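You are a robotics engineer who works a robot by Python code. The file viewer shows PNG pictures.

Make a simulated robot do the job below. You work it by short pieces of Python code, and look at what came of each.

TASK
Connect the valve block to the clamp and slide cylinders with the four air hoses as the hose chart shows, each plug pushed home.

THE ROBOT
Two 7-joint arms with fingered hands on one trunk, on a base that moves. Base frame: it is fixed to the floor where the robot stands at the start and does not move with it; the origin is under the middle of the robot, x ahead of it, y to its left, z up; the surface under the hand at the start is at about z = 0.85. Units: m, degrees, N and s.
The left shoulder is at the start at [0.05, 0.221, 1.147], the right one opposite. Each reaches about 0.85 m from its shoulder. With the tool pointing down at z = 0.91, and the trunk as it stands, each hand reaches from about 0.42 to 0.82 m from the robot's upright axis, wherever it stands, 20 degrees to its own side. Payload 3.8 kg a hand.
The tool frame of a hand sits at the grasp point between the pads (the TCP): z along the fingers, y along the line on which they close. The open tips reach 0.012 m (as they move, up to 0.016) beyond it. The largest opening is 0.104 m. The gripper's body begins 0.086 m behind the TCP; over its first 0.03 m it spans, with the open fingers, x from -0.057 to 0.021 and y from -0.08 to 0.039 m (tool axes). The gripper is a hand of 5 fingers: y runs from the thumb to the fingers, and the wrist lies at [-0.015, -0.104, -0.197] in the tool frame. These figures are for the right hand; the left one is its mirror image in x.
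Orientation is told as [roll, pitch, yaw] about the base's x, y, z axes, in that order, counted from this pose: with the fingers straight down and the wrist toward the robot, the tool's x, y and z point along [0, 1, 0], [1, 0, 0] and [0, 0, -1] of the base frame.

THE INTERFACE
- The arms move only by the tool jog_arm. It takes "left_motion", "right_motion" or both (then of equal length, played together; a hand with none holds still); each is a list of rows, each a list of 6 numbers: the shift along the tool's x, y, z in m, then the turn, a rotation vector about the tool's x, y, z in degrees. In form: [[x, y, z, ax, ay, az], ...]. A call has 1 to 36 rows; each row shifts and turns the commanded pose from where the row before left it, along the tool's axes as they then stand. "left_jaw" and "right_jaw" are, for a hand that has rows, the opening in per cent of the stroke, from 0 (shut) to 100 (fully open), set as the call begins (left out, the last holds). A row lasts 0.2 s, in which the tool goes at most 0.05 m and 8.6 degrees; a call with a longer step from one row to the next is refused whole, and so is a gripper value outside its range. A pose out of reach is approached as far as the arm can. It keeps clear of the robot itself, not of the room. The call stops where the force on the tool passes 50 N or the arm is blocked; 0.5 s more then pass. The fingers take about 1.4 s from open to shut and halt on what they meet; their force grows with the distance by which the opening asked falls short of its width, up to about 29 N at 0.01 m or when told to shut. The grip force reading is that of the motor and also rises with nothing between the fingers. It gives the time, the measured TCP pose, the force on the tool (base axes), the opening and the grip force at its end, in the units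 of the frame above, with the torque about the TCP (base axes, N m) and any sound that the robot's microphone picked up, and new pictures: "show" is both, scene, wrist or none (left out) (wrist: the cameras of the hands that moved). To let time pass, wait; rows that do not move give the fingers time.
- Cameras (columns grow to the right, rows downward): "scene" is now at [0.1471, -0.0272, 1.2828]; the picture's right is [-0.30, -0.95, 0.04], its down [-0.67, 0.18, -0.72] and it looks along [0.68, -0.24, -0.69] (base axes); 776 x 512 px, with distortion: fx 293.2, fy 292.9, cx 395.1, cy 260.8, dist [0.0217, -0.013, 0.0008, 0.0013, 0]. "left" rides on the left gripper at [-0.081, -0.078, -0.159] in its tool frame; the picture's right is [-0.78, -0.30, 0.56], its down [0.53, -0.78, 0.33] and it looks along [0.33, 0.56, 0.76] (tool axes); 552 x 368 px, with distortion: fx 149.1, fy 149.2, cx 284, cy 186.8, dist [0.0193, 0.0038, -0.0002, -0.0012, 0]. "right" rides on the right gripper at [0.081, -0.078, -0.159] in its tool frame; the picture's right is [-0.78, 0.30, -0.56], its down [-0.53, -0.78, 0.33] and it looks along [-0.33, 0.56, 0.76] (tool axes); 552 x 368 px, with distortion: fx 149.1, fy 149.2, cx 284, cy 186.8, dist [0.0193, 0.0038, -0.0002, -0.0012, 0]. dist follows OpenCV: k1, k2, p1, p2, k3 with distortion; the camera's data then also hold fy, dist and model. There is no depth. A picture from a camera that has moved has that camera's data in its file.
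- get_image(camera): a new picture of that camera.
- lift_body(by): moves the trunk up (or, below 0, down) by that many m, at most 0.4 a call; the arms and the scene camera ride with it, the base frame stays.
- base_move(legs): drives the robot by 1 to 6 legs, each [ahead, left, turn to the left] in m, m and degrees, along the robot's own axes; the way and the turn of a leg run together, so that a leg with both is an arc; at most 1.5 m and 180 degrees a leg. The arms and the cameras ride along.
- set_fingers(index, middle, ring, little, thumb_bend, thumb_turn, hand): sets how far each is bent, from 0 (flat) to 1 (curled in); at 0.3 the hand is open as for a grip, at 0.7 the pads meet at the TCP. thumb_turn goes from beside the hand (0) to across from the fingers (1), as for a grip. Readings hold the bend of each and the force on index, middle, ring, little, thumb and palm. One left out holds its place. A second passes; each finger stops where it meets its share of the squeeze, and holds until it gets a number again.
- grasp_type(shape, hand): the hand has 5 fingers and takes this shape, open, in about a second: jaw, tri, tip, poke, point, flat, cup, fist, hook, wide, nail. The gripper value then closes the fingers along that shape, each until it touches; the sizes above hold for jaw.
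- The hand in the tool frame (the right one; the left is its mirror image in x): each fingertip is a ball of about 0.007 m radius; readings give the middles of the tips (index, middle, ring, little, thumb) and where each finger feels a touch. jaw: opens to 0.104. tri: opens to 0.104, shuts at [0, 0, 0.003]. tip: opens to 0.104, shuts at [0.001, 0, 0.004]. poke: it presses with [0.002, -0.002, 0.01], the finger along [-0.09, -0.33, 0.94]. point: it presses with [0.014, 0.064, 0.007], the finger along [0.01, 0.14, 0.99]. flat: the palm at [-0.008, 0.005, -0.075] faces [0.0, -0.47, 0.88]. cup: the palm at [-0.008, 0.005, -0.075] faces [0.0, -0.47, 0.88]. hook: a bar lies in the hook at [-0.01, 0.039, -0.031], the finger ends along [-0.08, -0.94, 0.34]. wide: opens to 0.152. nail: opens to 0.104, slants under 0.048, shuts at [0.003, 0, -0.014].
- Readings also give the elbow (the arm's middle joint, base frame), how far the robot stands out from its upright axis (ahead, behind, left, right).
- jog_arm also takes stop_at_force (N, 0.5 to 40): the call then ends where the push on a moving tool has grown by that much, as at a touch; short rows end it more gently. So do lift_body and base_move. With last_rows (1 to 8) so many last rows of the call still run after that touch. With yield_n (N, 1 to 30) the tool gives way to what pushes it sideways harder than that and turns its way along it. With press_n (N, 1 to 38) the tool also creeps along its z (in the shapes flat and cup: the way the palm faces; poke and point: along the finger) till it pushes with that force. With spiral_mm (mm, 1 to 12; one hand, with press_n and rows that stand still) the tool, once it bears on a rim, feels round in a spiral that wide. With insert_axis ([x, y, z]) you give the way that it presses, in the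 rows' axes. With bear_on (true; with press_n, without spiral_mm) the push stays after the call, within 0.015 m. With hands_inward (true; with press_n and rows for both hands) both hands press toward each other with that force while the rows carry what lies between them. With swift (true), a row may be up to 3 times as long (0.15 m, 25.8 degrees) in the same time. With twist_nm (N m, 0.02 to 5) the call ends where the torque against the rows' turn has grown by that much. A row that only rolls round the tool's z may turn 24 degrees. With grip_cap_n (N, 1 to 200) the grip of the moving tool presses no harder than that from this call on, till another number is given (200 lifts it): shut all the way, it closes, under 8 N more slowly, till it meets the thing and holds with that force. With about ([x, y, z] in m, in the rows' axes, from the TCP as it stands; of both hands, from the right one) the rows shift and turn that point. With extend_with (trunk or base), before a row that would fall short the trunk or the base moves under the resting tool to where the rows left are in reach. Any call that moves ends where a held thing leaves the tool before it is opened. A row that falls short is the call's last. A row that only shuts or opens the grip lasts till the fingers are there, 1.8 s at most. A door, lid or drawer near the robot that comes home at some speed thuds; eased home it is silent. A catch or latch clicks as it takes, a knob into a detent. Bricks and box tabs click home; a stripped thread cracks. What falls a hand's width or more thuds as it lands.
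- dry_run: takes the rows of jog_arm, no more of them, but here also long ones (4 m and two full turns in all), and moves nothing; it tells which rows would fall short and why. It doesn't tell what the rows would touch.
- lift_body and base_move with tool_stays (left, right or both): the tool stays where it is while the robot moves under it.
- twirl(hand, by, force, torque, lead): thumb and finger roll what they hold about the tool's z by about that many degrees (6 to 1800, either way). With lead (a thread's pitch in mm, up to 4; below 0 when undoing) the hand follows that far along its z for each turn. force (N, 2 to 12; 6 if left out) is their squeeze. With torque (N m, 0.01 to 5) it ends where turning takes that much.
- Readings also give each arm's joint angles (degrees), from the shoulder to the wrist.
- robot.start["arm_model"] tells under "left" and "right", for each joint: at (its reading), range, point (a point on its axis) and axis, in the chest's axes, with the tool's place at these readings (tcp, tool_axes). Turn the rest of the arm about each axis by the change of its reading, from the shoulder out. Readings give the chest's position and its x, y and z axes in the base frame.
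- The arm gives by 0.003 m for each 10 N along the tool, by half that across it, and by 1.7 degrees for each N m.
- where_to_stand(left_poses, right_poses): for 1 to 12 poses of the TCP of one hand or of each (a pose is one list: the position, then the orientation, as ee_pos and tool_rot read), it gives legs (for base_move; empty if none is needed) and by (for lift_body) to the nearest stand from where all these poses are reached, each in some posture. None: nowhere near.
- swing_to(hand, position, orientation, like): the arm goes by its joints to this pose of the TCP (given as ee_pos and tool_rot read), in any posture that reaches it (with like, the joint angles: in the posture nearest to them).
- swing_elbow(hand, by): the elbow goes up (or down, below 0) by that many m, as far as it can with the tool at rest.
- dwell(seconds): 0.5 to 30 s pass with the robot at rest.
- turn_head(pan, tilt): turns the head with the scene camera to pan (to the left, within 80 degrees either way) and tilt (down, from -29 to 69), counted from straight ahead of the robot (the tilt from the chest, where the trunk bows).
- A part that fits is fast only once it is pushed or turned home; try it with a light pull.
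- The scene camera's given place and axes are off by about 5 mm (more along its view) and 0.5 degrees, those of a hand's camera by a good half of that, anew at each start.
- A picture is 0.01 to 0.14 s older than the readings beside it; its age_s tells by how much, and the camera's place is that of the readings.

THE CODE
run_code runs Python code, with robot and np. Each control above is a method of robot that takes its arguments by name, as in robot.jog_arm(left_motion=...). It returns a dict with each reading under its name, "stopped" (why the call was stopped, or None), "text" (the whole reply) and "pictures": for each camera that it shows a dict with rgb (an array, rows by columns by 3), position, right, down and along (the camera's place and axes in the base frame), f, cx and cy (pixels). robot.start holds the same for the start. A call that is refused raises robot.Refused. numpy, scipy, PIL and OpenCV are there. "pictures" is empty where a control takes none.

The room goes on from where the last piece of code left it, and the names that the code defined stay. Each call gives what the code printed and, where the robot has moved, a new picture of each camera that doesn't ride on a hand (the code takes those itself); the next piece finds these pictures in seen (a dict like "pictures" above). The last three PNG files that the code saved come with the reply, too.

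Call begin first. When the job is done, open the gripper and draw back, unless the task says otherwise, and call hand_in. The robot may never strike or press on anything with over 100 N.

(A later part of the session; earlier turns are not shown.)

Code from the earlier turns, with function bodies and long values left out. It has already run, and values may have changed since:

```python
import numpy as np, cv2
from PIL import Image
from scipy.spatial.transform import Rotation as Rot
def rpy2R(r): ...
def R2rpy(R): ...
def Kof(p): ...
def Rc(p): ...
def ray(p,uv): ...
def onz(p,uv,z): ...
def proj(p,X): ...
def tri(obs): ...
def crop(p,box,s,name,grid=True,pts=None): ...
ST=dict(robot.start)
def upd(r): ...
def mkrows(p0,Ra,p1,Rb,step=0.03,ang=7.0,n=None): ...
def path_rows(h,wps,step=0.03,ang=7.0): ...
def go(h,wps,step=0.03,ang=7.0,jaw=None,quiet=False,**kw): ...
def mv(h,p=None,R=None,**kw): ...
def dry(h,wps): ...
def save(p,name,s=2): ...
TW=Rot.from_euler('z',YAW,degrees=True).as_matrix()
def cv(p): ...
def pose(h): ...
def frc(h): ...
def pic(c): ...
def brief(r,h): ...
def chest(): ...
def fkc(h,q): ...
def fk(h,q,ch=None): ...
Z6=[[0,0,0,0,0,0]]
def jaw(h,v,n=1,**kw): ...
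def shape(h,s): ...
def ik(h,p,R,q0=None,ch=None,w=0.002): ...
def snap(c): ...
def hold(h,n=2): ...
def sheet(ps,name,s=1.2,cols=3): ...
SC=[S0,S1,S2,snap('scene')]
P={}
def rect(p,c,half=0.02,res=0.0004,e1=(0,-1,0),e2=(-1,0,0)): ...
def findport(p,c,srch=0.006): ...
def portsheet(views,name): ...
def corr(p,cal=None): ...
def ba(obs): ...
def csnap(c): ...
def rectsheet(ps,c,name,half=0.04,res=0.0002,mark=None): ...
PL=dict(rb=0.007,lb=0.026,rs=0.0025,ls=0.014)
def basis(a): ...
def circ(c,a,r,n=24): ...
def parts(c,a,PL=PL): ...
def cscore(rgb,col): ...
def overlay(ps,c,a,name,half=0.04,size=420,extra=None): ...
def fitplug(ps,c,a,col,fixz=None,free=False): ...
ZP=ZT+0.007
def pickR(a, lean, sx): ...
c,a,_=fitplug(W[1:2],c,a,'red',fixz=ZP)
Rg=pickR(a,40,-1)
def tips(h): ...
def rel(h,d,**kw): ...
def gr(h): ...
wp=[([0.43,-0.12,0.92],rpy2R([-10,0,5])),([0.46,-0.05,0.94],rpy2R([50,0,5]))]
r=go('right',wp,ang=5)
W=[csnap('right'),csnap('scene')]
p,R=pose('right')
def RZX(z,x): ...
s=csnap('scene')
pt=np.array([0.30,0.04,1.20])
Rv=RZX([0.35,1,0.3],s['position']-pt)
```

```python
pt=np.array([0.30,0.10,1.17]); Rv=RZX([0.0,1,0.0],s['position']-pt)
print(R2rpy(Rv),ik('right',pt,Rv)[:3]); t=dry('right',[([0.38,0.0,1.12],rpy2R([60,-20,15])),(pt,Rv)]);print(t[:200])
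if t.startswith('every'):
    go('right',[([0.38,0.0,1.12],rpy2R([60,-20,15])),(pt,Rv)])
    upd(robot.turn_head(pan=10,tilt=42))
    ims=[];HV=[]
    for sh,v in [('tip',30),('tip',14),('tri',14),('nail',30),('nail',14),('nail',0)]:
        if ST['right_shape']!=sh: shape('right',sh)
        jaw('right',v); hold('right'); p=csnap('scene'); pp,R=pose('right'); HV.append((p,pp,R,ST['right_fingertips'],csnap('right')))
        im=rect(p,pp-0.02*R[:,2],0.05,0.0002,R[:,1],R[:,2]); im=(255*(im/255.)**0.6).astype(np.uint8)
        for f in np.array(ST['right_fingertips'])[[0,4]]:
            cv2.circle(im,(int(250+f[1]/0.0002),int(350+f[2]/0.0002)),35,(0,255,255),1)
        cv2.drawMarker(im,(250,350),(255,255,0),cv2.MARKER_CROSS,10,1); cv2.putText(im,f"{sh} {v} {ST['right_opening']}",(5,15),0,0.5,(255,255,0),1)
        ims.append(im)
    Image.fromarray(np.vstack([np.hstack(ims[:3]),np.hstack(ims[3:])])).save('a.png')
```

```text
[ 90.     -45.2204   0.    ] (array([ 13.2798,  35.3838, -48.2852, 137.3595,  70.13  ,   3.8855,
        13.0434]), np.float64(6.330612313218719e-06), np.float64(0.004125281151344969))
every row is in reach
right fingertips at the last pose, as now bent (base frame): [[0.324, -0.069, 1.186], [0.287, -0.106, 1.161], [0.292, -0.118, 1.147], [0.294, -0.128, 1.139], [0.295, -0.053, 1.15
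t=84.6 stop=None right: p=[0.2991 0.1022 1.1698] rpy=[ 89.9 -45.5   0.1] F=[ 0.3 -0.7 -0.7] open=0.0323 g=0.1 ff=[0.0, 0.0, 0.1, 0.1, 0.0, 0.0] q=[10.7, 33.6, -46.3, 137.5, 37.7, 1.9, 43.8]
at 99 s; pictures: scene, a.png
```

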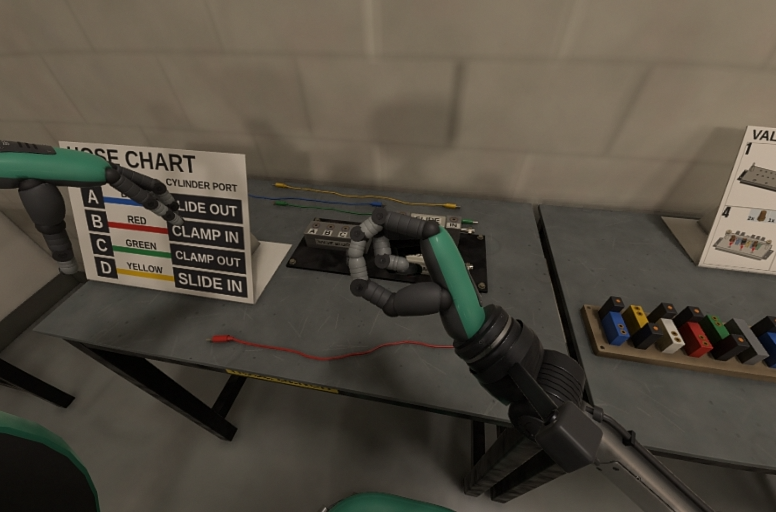

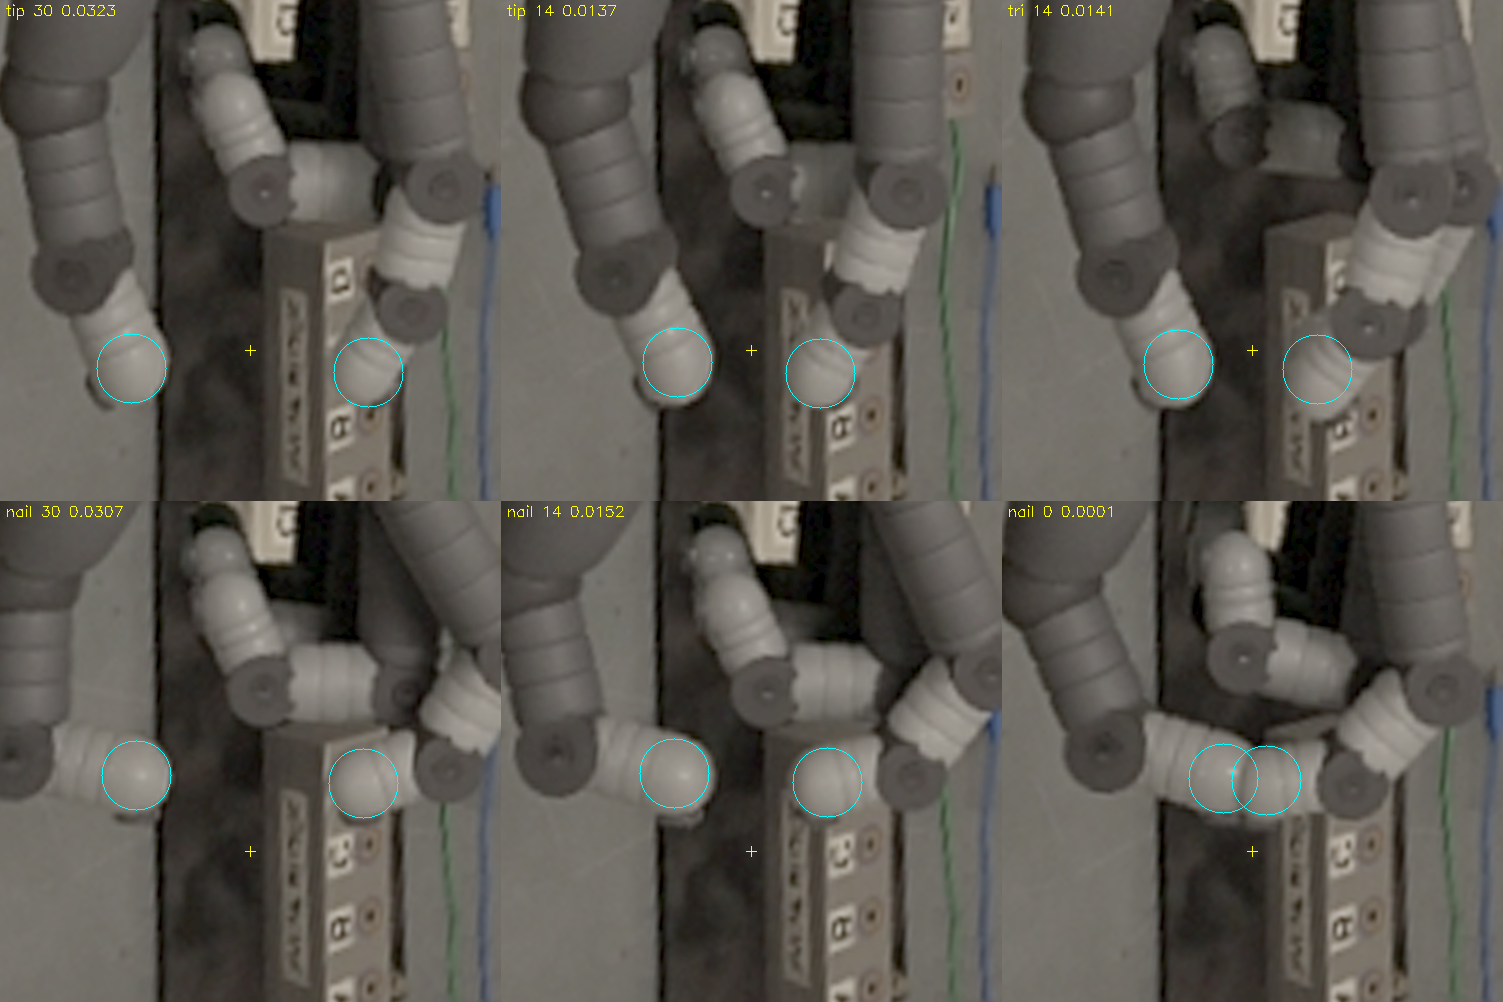

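```python
jaw('right',26)
upd(robot.turn_head(pan=0,tilt=45))
go('right',[([0.40,0.0,1.10],rpy2R([50,-10,15])),([0.44,-0.18,0.95],rpy2R([0,0,5])),([0.44,-0.19,0.90],rpy2R([-25,0,5]))]); hold('right')
W=[csnap('right'),csnap('scene')]
def blobs(p,col,z=ZP,box=(0.28,0.92,-0.26,0.85),res=0.001,th=0.5):
    us=np.arange(box[1],box[0],-res); vs=np.arange(box[3],box[2],-res)
    X=np.stack(np.broadcast_arrays(us[:,None],vs[None,:],z),-1).reshape(-1,3)
    uv=proj(p,X).reshape(len(us),len(vs),2).astype(np.float32)
    im=cv2.remap(p['rgb'],uv[...,0],uv[...,1],cv2.INTER_CUBIC); return im,us,vs
def topview(p,name,z=ZP,box=(0.28,0.92,-0.26,0.85),res=0.0008,g=0.7):
    im,us,vs=blobs(p,None,z,box,res); im=(255*(im/255.)**g).astype(np.uint8)
    st=0.05 if box[3]-box[2]>0.3 else 0.01
    for u in np.arange(np.ceil(box[0]/st)*st,box[1],st):
        y=int(round((box[1]-u)/res)); cv2.line(im,(0,y),(12,y),(255,255,0),1); cv2.putText(im,f'{u:.2f}',(14,y+4),0,0.4,(255,255,0),1)
    for v in np.arange(np.ceil(box[2]/st)*st,box[3],st):
        x=int(round((box[3]-v)/res)); cv2.line(im,(x,0),(x,12),(255,255,0),1); cv2.putText(im,f'{v:.2f}',(x-16,24),0,0.4,(255,255,0),1)
    Image.fromarray(im).save(name)
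c=onz(cv(dict(SC[3]['raw'] if 'raw' in SC[3] else SC[3]))|{k:SC[3][k] for k in('position','right','down','along')},(469,316),ZP); print(c)
c,a,_=fitplug(W[:1],c,[0,-1,0],'red',fixz=ZP); print(c,a)
overlay(W,c,a,'a.png')
```

```text
t=108.3 stop=None right: p=[ 0.4383 -0.1921  0.8992] rpy=[-24.8   0.    4.7] F=[-0.3  0.2 -0.6] open=0.0274 g=0.1 ff=[0.0, 0.0, 0.1, 0.0, 0.0, 0.0] q=[40.6, 47.3, -61.1, 124.1, 11.0, -94.6, 47.5]
[ 0.408  -0.1457  0.857 ]
[ 0.4083 -0.1393  0.857 ] [-0.0021 -1.      0.    ]
at 109 s; pictures: scene, a.png
```

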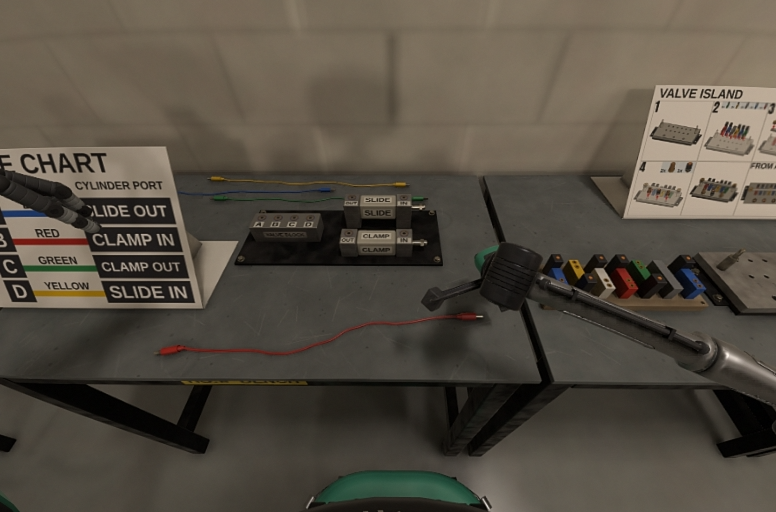

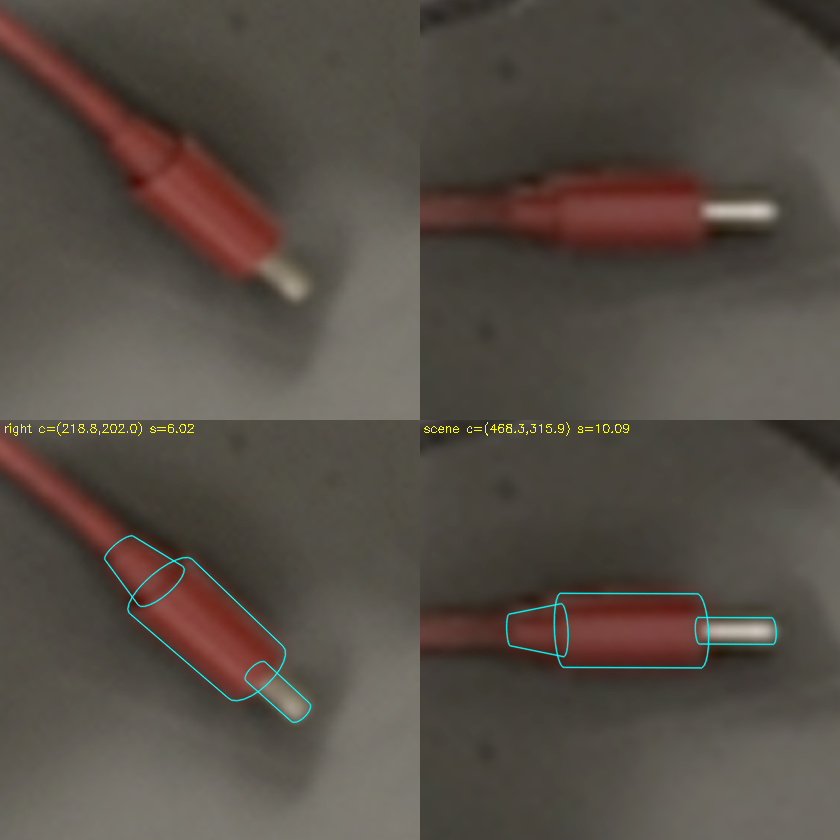

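```python
NIN=np.array([0.0028,-0.0003,-0.0145])
Rg=pickR(a,35,-1); pg=c-Rg@NIN
print(dry('right',[(pg+[0,0,0.02],Rg),(pg,Rg)])[:100])
go('right',[(pg+[0,0,0.025],Rg),(pg+[0,0,0.010],Rg)])
r=mv('right',pg+[0,0,-0.003],Rg,step=0.002,stop_at_force=2.0); print(tips('right')[[0,4]]); gr('right')
W=[csnap('right')]
p,R=pose('right'); dn=[float(v) for v in R.T@np.array([0,0,-1.])]
r=upd(robot.jog_arm(right_motion=Z6*8,right_jaw=0,grip_cap_n=8,press_n=3,insert_axis=dn)); brief(r,'right'); gr('right'); print(tips('right')[[0,4]])
W.append(csnap('right'))
r=rel('right',[0,0,0.015],step=0.005); gr('right')
W.append(csnap('right'))
p,R=pose('right'); overlay(W[2:]+W[2:],p+R@NIN,a,'b.png'); overlay(W[:2],c,a,'a.png')
```

```text
every row is in reach
right fingertips at the last pose, as now bent (base frame): [[0.299, -0.338, 
t=109.9 stop=None right: p=[ 0.4072 -0.1496  0.8572] rpy=[-35.2   0.4  -0.4] F=[1.  0.5 1. ] open=0.0274 g=0.0 ff=[0.0, 0.0, 0.0, 0.0, 0.0, 0.0] q=[41.2, 32.8, -73.3, 115.0, -2.8, -108.9, 51.8]
t=111.7 stop=stopped in row 7 (right hand): the force on the tool changed by as much as was asked; the commanded pose now lies on the row's line, as far along as the tool got right: p=[ 0.4091 -0.1492  0.8484] rpy=[-35.2  -0.3  -0. ] F=[ 0.2 -0.1  1.5] open=0.0276 g=0.2 ff=[0.8, 0.1, 0.1, 0.0, 0.2, 0.0] q=[40.4, 33.0, -74.0, 114.0, -4.0, -107.0, 52.5]
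   >> stopped in row 7 (right hand): the force on the tool changed by as much as was asked; the commanded pose now lies on the row's line, as far along as the tool got
[[ 0.4286 -0.1394  0.8587]
 [ 0.3865 -0.1389  0.8595]]
  tips [0.0021, 0.0196, -0.014] [-0.009, -0.004, -0.0472] [0.002, -0.0225, -0.0151] touch [[0.0057, 0.0159, -0.0062], None, None, None, None] meanF [ 0.15  0.01 -0.09]
t=114.2 stop=None right: p=[ 0.4097 -0.1502  0.8481] rpy=[-35.2  -0.3  -0. ] F=[-0.3 -0.1  3.3] open=0.0088 g=7.7 ff=[8.4, 0.1, 0.1, 0.0, 7.5, 0.1] q=[40.4, 32.9, -73.9, 114.0, -4.1, -107.1, 52.5]
  tips [0.004, 0.0104, -0.0142] [-0.0078, -0.0028, -0.058] [0.0026, -0.0126, -0.0152] touch [[0.0016, 0.0044, -0.0103], None, None, None, [0.0013, -0.0077, -0.0107]] meanF [ 0.41 -0.47  3.55]
[[ 0.4201 -0.1388  0.8575]
 [ 0.3971 -0.1393  0.859 ]]
t=115.3 stop=None right: p=[ 0.4091 -0.1492  0.8626] rpy=[-35.2  -0.3   0.1] F=[ 0.9 -0.  -0.6] open=0.0083 g=3.8 ff=[3.4, 0.0, 0.0, 0.0, 3.2, 0.0] q=[41.1, 33.2, -72.9, 116.1, -3.2, -108.9, 51.2]
  tips [0.0027, 0.0097, -0.0127] [-0.0077, -0.0029, -0.0564] [0.0018, -0.0125, -0.0145] touch [[0.0021, 0.0053, -0.0118], None, None, None, [0.004, -0.0082, -0.0127]] meanF [ 0.41 -0.47  3.55]
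at 115 s; pictures: scene, b.png, a.png
```

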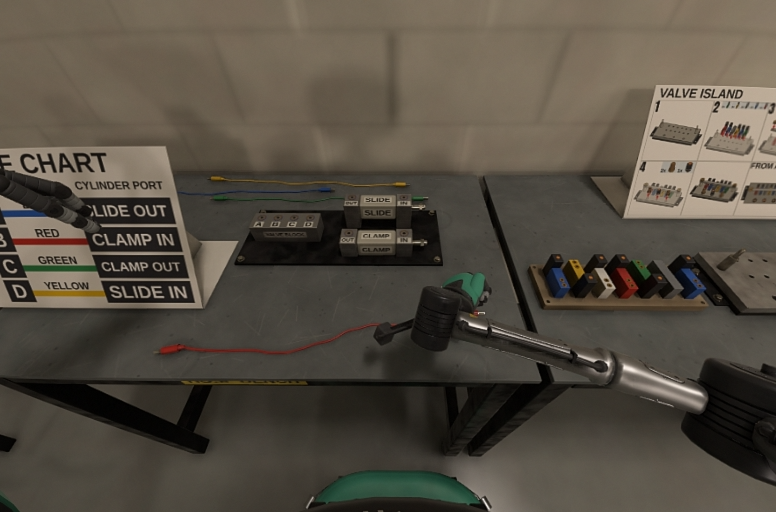

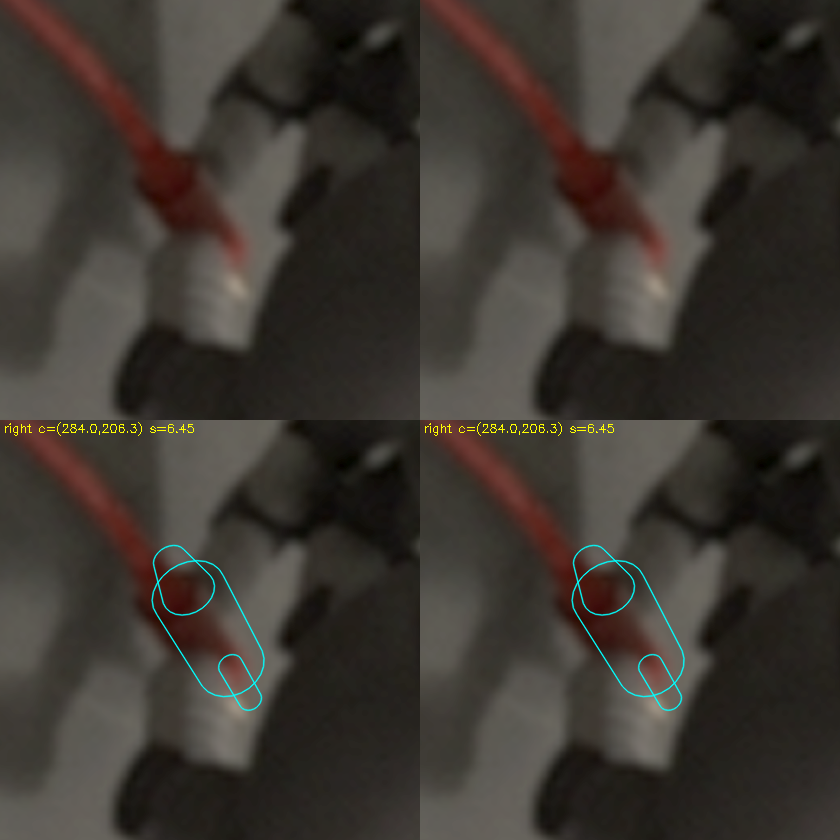

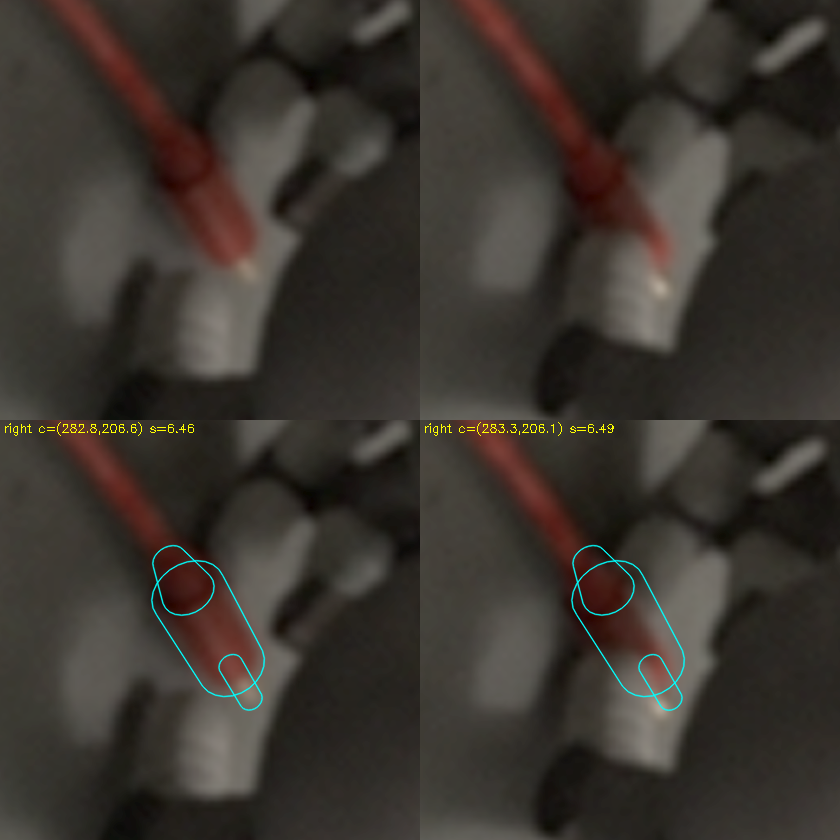

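```python
def zoom(ps,name,box=(250,170,310,240),s=5):
    ims=[(255*(cv2.resize(p['rgb'][box[1]:box[3],box[0]:box[2]],None,fx=s,fy=s,interpolation=cv2.INTER_CUBIC)/255.)**0.6).astype(np.uint8) for p in ps]
    n=min(5,len(ims))
    while len(ims)%n: ims.append(ims[0]*0)
    Image.fromarray(np.vstack([np.hstack(ims[i:i+n]) for i in range(0,len(ims),n)])).save(name)
W=[csnap('right')]
def st(h='right'): print(ST['time'],ST['stopped'],ST[h+'_opening'],ST[h+'_grasp_force'],ST[h+'_finger forces'],ST.get(h+'_touch'))
for i in range(2):
    upd(robot.dwell(seconds=5)); st(); W.append(csnap('right'))
for cap in (14,22):
    jaw('right',0,n=3,grip_cap_n=cap); st()
    for i in range(2):
        upd(robot.dwell(seconds=4)); st(); W.append(csnap('right'))
zoom(W,'a.png')
```

```text
120.3 None 0.0085 3.7 [2.4, 0.0, 0.0, 0.0, 2.4, 0.1] [[0.0023, 0.0047, -0.0126], None, None, None, [0.0041, -0.0076, -0.0129]]
125.3 None 0.0091 3.9 [3.4, 0.1, 0.0, 0.1, 3.2, 0.1] [[0.0029, 0.0043, -0.0139], None, None, None, [0.0039, -0.0084, -0.0146]]
126.1 None 0.0076 6.0 [4.9, 0.0, 0.0, 0.0, 4.8, 0.1] [[0.0015, 0.0051, -0.0121], None, None, None, [0.0033, -0.008, -0.0129]]
130.1 None 0.0076 6.8 [5.0, 0.0, 0.0, 0.0, 4.8, 0.0] [[0.0023, 0.0051, -0.0117], None, None, None, [0.0034, -0.0083, -0.0125]]
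134.1 None 0.0076 5.7 [5.0, 0.0, 0.1, 0.0, 4.8, 0.0] [[0.0013, 0.0049, -0.0114], None, None, None, [0.0027, -0.0074, -0.0126]]
134.8 None 0.0065 9.8 [9.4, 0.1, 0.0, 0.0, 9.1, 0.0] [[0.0017, 0.0048, -0.0111], None, None, None, [0.0009, -0.0077, -0.0091]]
138.8 None 0.0065 9.7 [9.4, 0.1, 0.0, 0.0, 9.1, 0.0] [[0.0009, 0.0048, -0.0116], None, None, None, [0.001, -0.0078, -0.0105]]
142.8 None 0.0065 10.0 [9.4, 0.1, 0.0, 0.0, 9.2, 0.1] [[0.0016, 0.0046, -0.0106], None, None, None, [0.0017, -0.0079, -0.0096]]
at 143 s; pictures: scene, a.png
```

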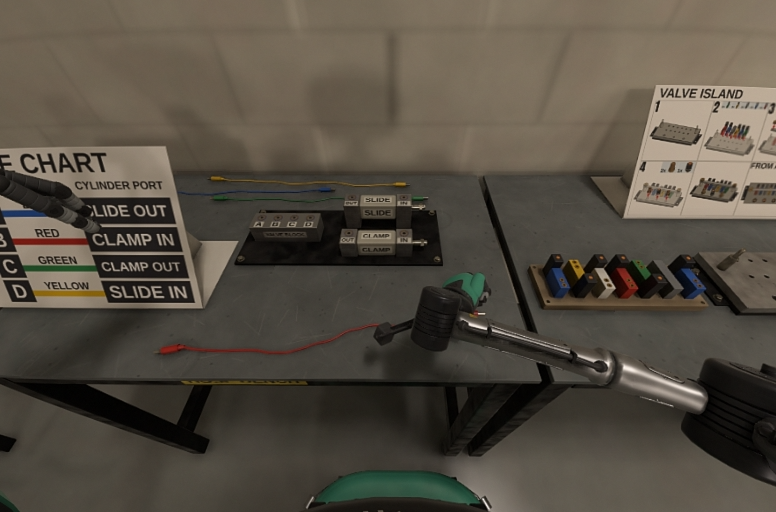

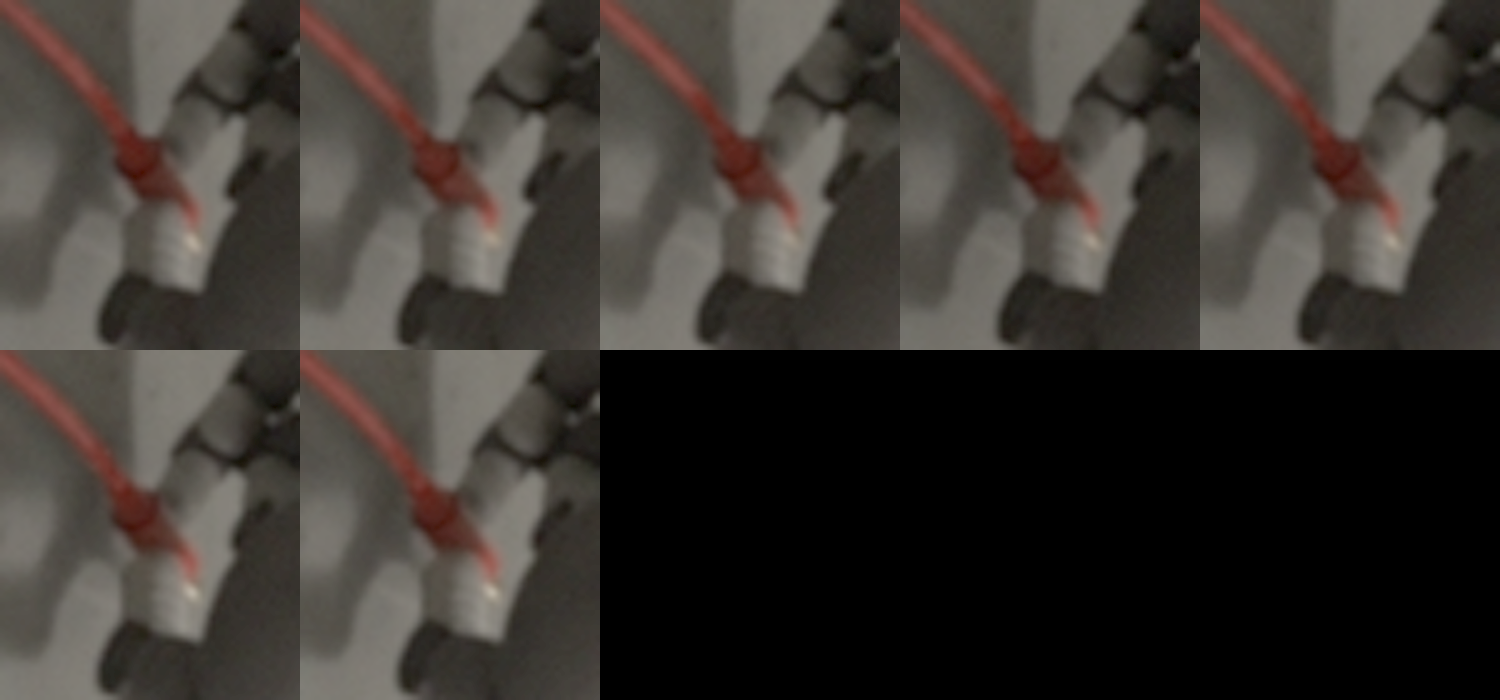

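```python
def gop(h,off,wps,step=0.02,ang=5.0,**kw):
    # move the tool-fixed point `off` along straight lines
    p,R=pose(h); c=p+R@off; rows=[]
    for c1,R1 in wps:
        c1=c if c1 is None else np.array(c1,float); R1=R if R1 is None else R1
        w=Rot.from_matrix(R.T@R1).as_rotvec(); n=max(1,int(np.ceil(max(np.linalg.norm(c1-c)/step,np.degrees(np.linalg.norm(w))/ang))))
        Ra=R.copy(); ca=c.copy()
        for i in range(1,n+1):
            Rn=Ra@Rot.from_rotvec(w*i/n).as_matrix(); pn=ca+(c1-ca)*i/n-Rn@off
            rows+=mkrows(p,R,pn,Rn,n=1); p,R=pn,Rn
        c=c1
    j=kw.pop('jaw',None); quiet=kw.pop('quiet',False)
    while rows:
        a={h+'_motion':rows[:36]}; rows=rows[36:]
        if j is not None: a[h+'_jaw']=j
        r=upd(robot.jog_arm(**a,**kw))
        if r['stopped'] or 'out of reach' in r['text']: break
    if not quiet or r['stopped'] or 'out of reach' in r['text']: brief(r,h)
    return r
aT=Rg.T@a
W=[csnap('right')]
for cc,rr in [([0.41,-0.135,0.895],[-5,0,0]),([0.42,-0.12,0.905],[25,0,0]),([0.43,-0.10,0.91],[55,0,0])]:
    r=gop('right',NIN,[(cc,rpy2R(rr))],ang=4); st(); W.append(csnap('right'))
    if r['stopped']: break
zoom(W,'b.png')
p,R=pose('right'); overlay([csnap('right'),csnap('scene')],p+R@NIN,R@aT,'a.png',half=0.06,size=500)
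```

```text
t=144.8 stop=None right: p=[ 0.4103 -0.1391  0.8815] rpy=[-5.   0.   0.1] F=[ 0.5 -0.9 -0.5] open=0.0065 g=9.9 ff=[9.2, 0.0, 0.1, 0.0, 9.0, 0.0] q=[32.3, 47.8, -55.9, 127.9, 15.3, -85.7, 61.4]
144.8 None 0.0065 9.9 [9.2, 0.0, 0.1, 0.0, 9.0, 0.0] [[0.0019, 0.0052, -0.0093], None, None, None, [0.0009, -0.0083, -0.0099]]
t=146.8 stop=None right: p=[ 0.421  -0.1172  0.8905] rpy=[25.   0.2 -0.4] F=[ 0.5  0.6 -1.1] open=0.0065 g=10.2 ff=[9.0, 0.0, 0.1, 0.0, 8.8, 0.0] q=[21.1, 58.1, -43.2, 126.6, 32.4, -52.7, 68.1]
146.8 None 0.0065 10.2 [9.0, 0.0, 0.1, 0.0, 8.8, 0.0] [[0.0011, 0.0053, -0.0099], None, None, None, [0.0009, -0.0083, -0.0107]]
t=148.8 stop=None right: p=[ 0.4299 -0.0887  0.9   ] rpy=[55.1 -0.2  0.3] F=[-0.3 -0.6  0.4] open=0.0065 g=9.5 ff=[8.9, 0.0, 0.1, 0.0, 8.5, 0.0] q=[17.6, 61.7, -45.7, 116.5, 60.6, -16.2, 57.3]
148.8 None 0.0065 9.5 [8.9, 0.0, 0.1, 0.0, 8.5, 0.0] [[0.0014, 0.005, -0.0099], None, None, None, [0.0014, -0.0086, -0.0103]]
at 149 s; pictures: scene, b.png, a.png
```

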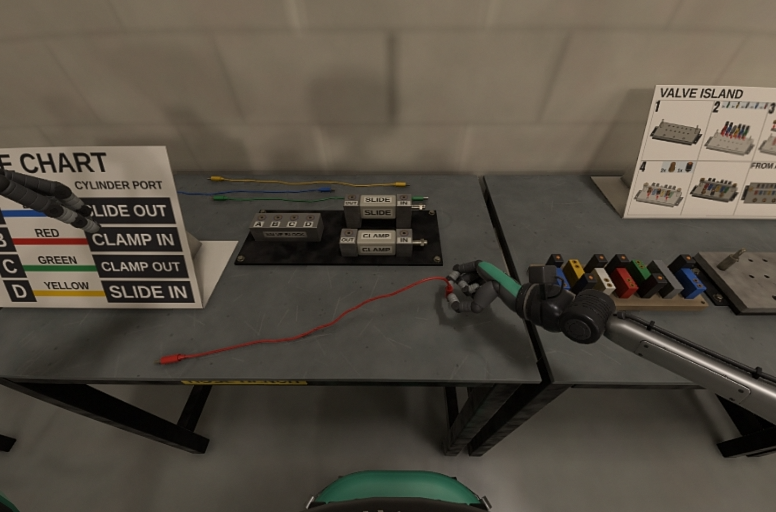

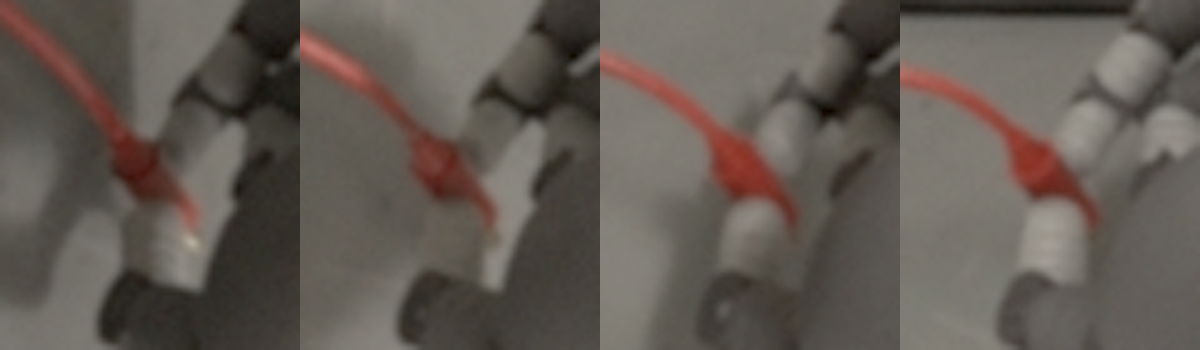

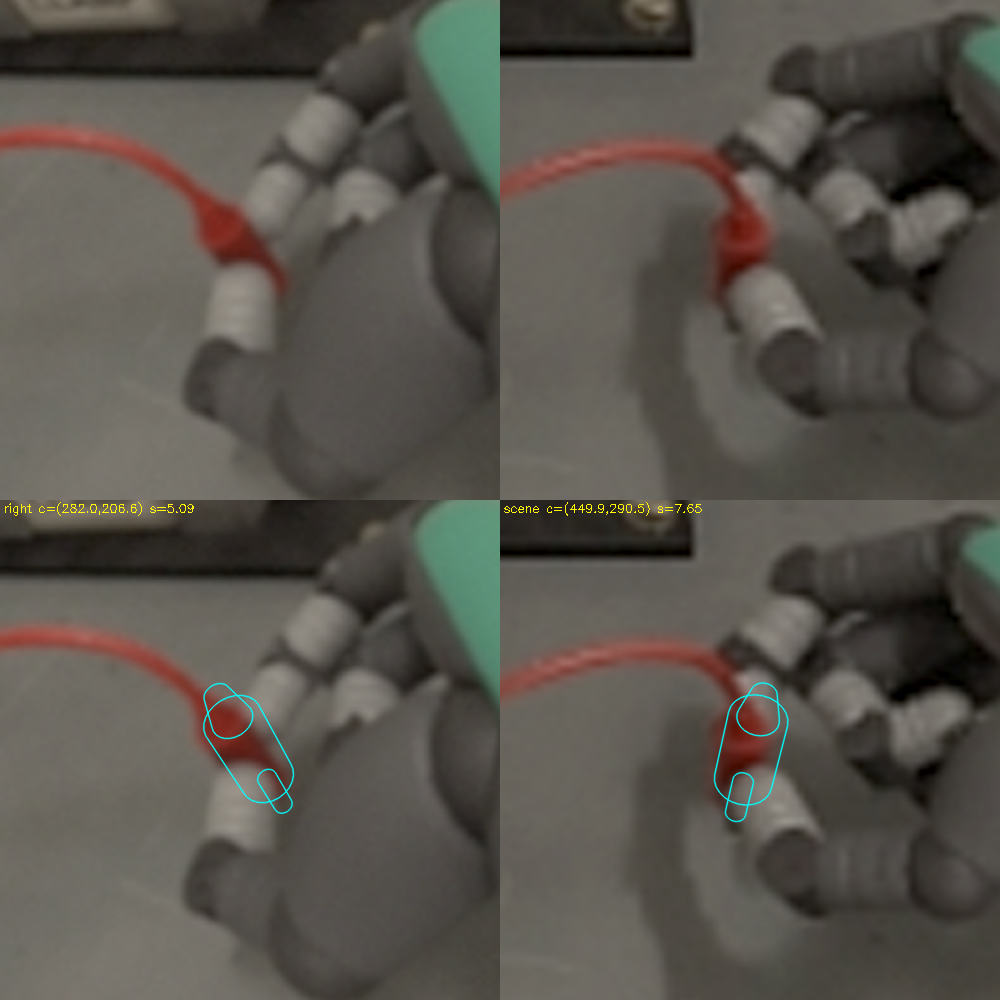

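```python
print(fk('right',ST['right_joint angles'])[2])
W=[]
for cc,rr in [([0.38,-0.02,1.02],[55,35,0]),([0.38,0.0,1.04],[70,20,-25])]:
    R1=rpy2R(rr); print(dry('right',[(np.array(cc)-R1@NIN,R1)])[:150])
    r=gop('right',NIN,[(cc,R1)],ang=4); hold('right'); st(); s=csnap('scene'); s['hp']=pose('right'); W.append(s)
    if r['stopped']: break
def intool(p,hp=None):
    tp,tR=hp or p.get('hp') or (p['tp'],p['tR']); q=dict(p)
    q['position']=tR.T@(p['position']-tp)
    for k in('right','down','along'): q[k]=tR.T@p[k]
    q.pop('raw',None); return q
W.append(csnap('right'))
WT=[intool(w) for w in W]
overlay(WT,NIN,aT,'a.png',half=0.04,size=500)
```

```text
[[ 0.0273 -0.151   1.2283]
 [ 0.027  -0.22    1.2283]
 [ 0.0366 -0.2972  1.1881]
 [ 0.0838 -0.4674  1.0809]
 [ 0.1705 -0.4134  1.0427]
 [ 0.3254 -0.2588  0.9999]
 [ 0.3583 -0.2225  0.975 ]]
every row is in reach
right fingertips at the last pose, as now bent (base frame): [[0.325, -0.213, 1.013], [0.303, -0.25, 1.033], [0.288, -0.26, 1.02
t=151.3 stop=None right: p=[ 0.3746 -0.0101  1.0103] rpy=[55.  35.   0.1] F=[-0.2  0.3  0. ] open=0.0058 g=9.6 ff=[8.8, 0.0, 0.0, 0.1, 8.8, 0.1] q=[36.2, 50.5, -42.5, 127.0, 72.0, -64.1, 90.4]
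151.8 None 0.0058 9.7 [8.8, 0.0, 0.0, 0.0, 8.8, 0.0] [[0.0034, 0.0058, -0.0099], None, None, None, [0.0024, -0.0072, -0.0108]]
every row is in reach
right fingertips at the last pose, as now bent (base frame): [[0.334, -0.199, 1.038], [0.29, -0.218, 1.045], [0.276, -0.219, 1.0
t=154.4 stop=None right: p=[0.3846 0.0143 1.0318] rpy=[ 70.1  20.1 -25.3] F=[ 0.2 -0.3 -0.5] open=0.0058 g=10.1 ff=[8.8, 0.1, 0.0, 0.1, 8.8, 0.0] q=[15.3, 42.5, -44.4, 143.8, 6.5, -60.9, 132.2]
155.1 None 0.0058 10.0 [8.7, 0.1, 0.0, 0.1, 8.8, 0.0] [[0.0028, 0.0052, -0.0098], None, None, None, [0.002, -0.0071, -0.0102]]
at 155 s; pictures: scene, a.png
```

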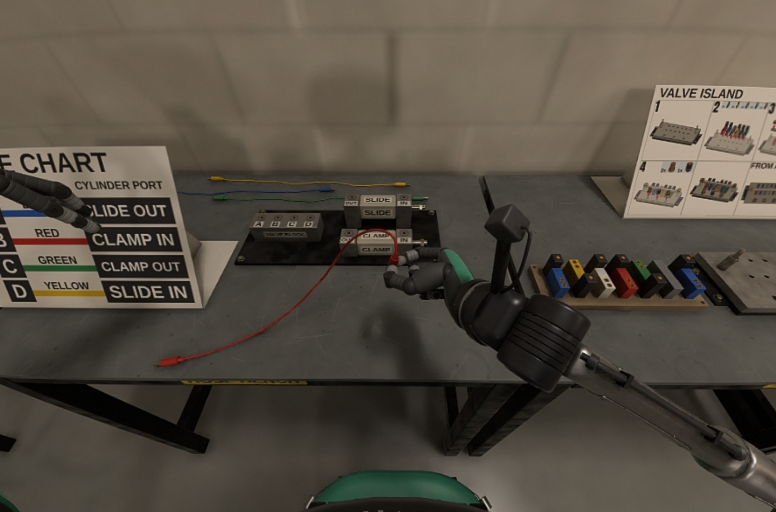

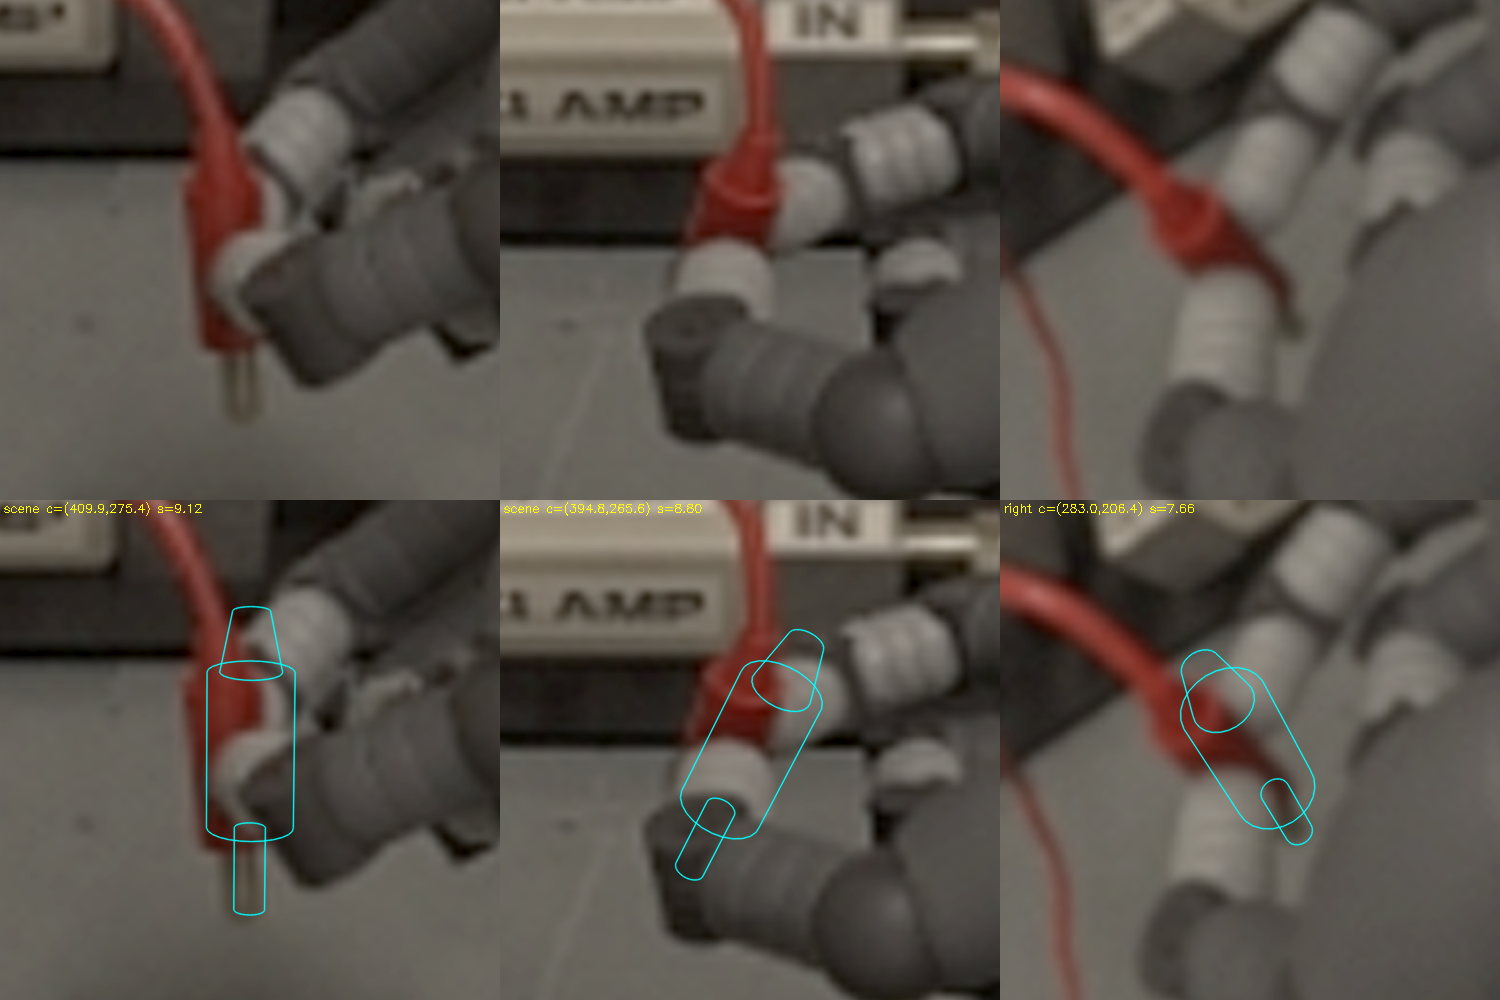

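```python
def unp(p,c,xy,half=0.04,size=500):
    uv=proj(p,c)[0]; d=np.abs(proj(p,c+half*Rc(p)[0])[0]-uv).max(); d=max(d,np.abs(proj(p,c+half*Rc(p)[1])[0]-uv).max())
    s=size/(2*d); return uv+(np.array(xy,float)%size-size/2)/s
tipT=tri([(WT[0],unp(WT[0],NIN,(243,418))),(WT[2],unp(WT[2],NIN,(293,333)))]); print(tipT)
rearT=tri([(WT[0],unp(WT[0],NIN,(222,178))),(WT[1],unp(WT[1],NIN,(242,183))),(WT[2],unp(WT[2],NIN,(187,220)))]); print(rearT)
d=tipT[0]-rearT[0]; print(np.linalg.norm(d),d/np.linalg.norm(d),aT)
PL['rb']=0.0063;PL['lb']=0.027;PL['ls']=0.013
aM=d/np.linalg.norm(d); cM=rearT[0]+aM*PL['lb']/2; print(cM)
overlay(WT,cM,aM,'a.png',half=0.04,size=500)
```

```text
(array([-0.0197, -0.0002,  0.0027]), [array([-0.2, -0.1]), array([0.2, 0.1])])
(array([ 0.0162, -0.0038, -0.0177]), [array([-0.2,  0.1]), array([ 0.3, -0. ]), array([-0. ,  0.2])])
0.04149102049591522 [-0.8655  0.086   0.4934] [-0.8192  0.      0.5736]
[ 0.0045 -0.0026 -0.0111]
at 155 s; pictures: a.png
```

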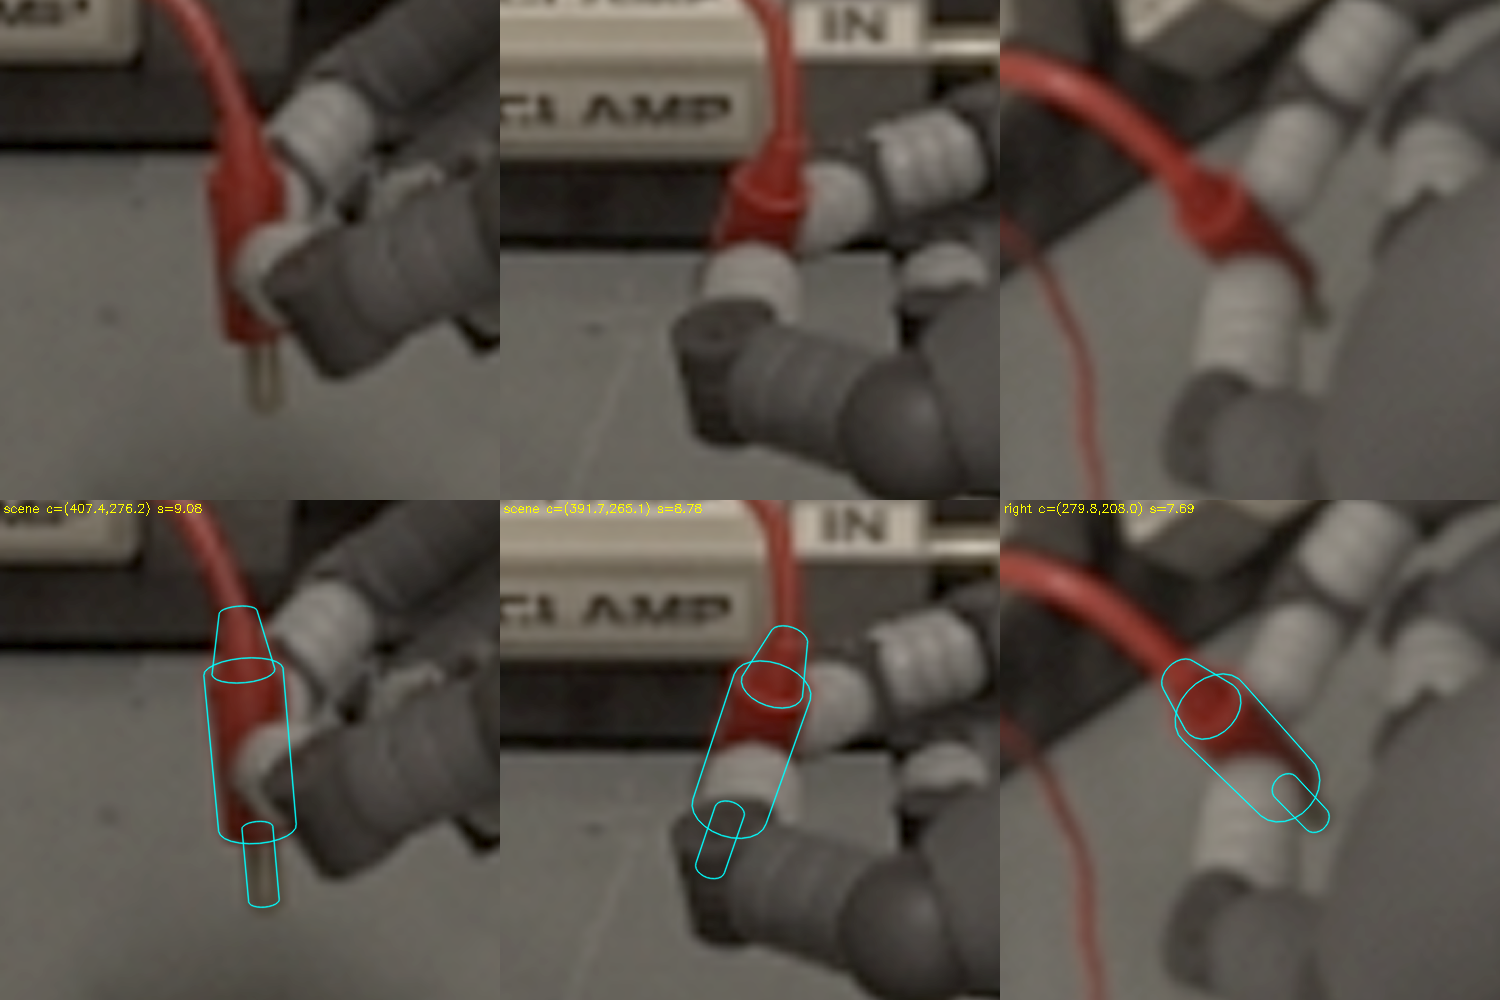

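```python
PL['lb']=0.028;PL['ls']=0.014; LT=0.028
def insR(aT,head):
    aT=aT/np.linalg.norm(aT); e=np.array([0,0,1.])-aT*aT[2]; e/=np.linalg.norm(e)
    A=np.array([aT,e,np.cross(aT,e)]).T
    dn=np.array([0,0,-1.]); hh=np.array([np.cos(np.radians(head)),np.sin(np.radians(head)),0])
    B=np.array([dn,hh,np.cross(dn,hh)]).T
    return B@A.T
TIP=tipT[0]
Ri=insR(aM,40); print(R2rpy(Ri))
tgt=P['CI']
print(ik('right',tgt-Ri@TIP,Ri)); print(dry('right',[(tgt+[0,0,0.05]-Ri@TIP,Ri),(tgt+[0,0,-0.015]-Ri@TIP,Ri)])[:200])
r=gop('right',TIP,[(tgt+[-0.03,0,0.05],Ri),(tgt+[0,0,0.012],Ri)],ang=4); hold('right',3); st()
def look(h,TIP,aM,port,cams=('scene',),name='a.png',half=0.04):
    W=[csnap(c) for c in (h,)+tuple(cams)]; p,R=pose(h)
    print('tip-port (mm)',np.round((p+R@TIP-port)*1000,1),'axis',R@aM)
    overlay(W,p+R@(TIP-aM*LT),R@aM,name,half=half,size=500,extra=[port]); return W
W=look('right',TIP,aM,tgt)
```

```text
[ 60.3127   4.9319 -52.806 ]
(array([ 32.5974,  17.8296, -51.7496,  94.494 , -20.1938, -62.2818,
       138.084 ]), np.float64(8.056453787586823e-06), np.float64(0.002280746455084214), array([[ 0.0277, -0.1523,  1.2282],
       [ 0.0274, -0.2213,  1.2282],
       [ 0.0676, -0.2483,  1.1552],
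       [ 0.1811, -0.2892,  0.9875],
       [ 0.2616, -0.2161,  0.9794],
       [ 0.4006, -0.0451,  1.0138],
       [ 0.4498, -0.0468,  0.9893]]))
every row is in reach
right fingertips at the last pose, as now bent (base frame): [[0.501, -0.329, 0.917], [0.455, -0.324, 0.929], [0.44, -0.322, 0.918], [0.429, -0.321, 0.91], [0.497, -0.307, 0.917]
t=158.7 stop=None right: p=[ 0.6011 -0.0152  0.9335] rpy=[ 60.4   4.8 -52.5] F=[-0.1  0.6  0.5] open=0.0063 g=9.6 ff=[9.0, 0.1, 0.1, 0.0, 9.3, 0.0] q=[32.6, 18.2, -50.8, 96.7, -19.2, -63.5, 136.2]
159.4 None 0.0063 9.7 [9.1, 0.0, 0.0, 0.0, 9.2, 0.0] [[0.0023, 0.0051, -0.0101], None, None, None, [0.0007, -0.0084, -0.0091]]
tip-port (mm) [-0.9 -1.3 13.3] axis [ 0.0026 -0.0009 -1.    ]
at 159 s; pictures: scene, a.png
```

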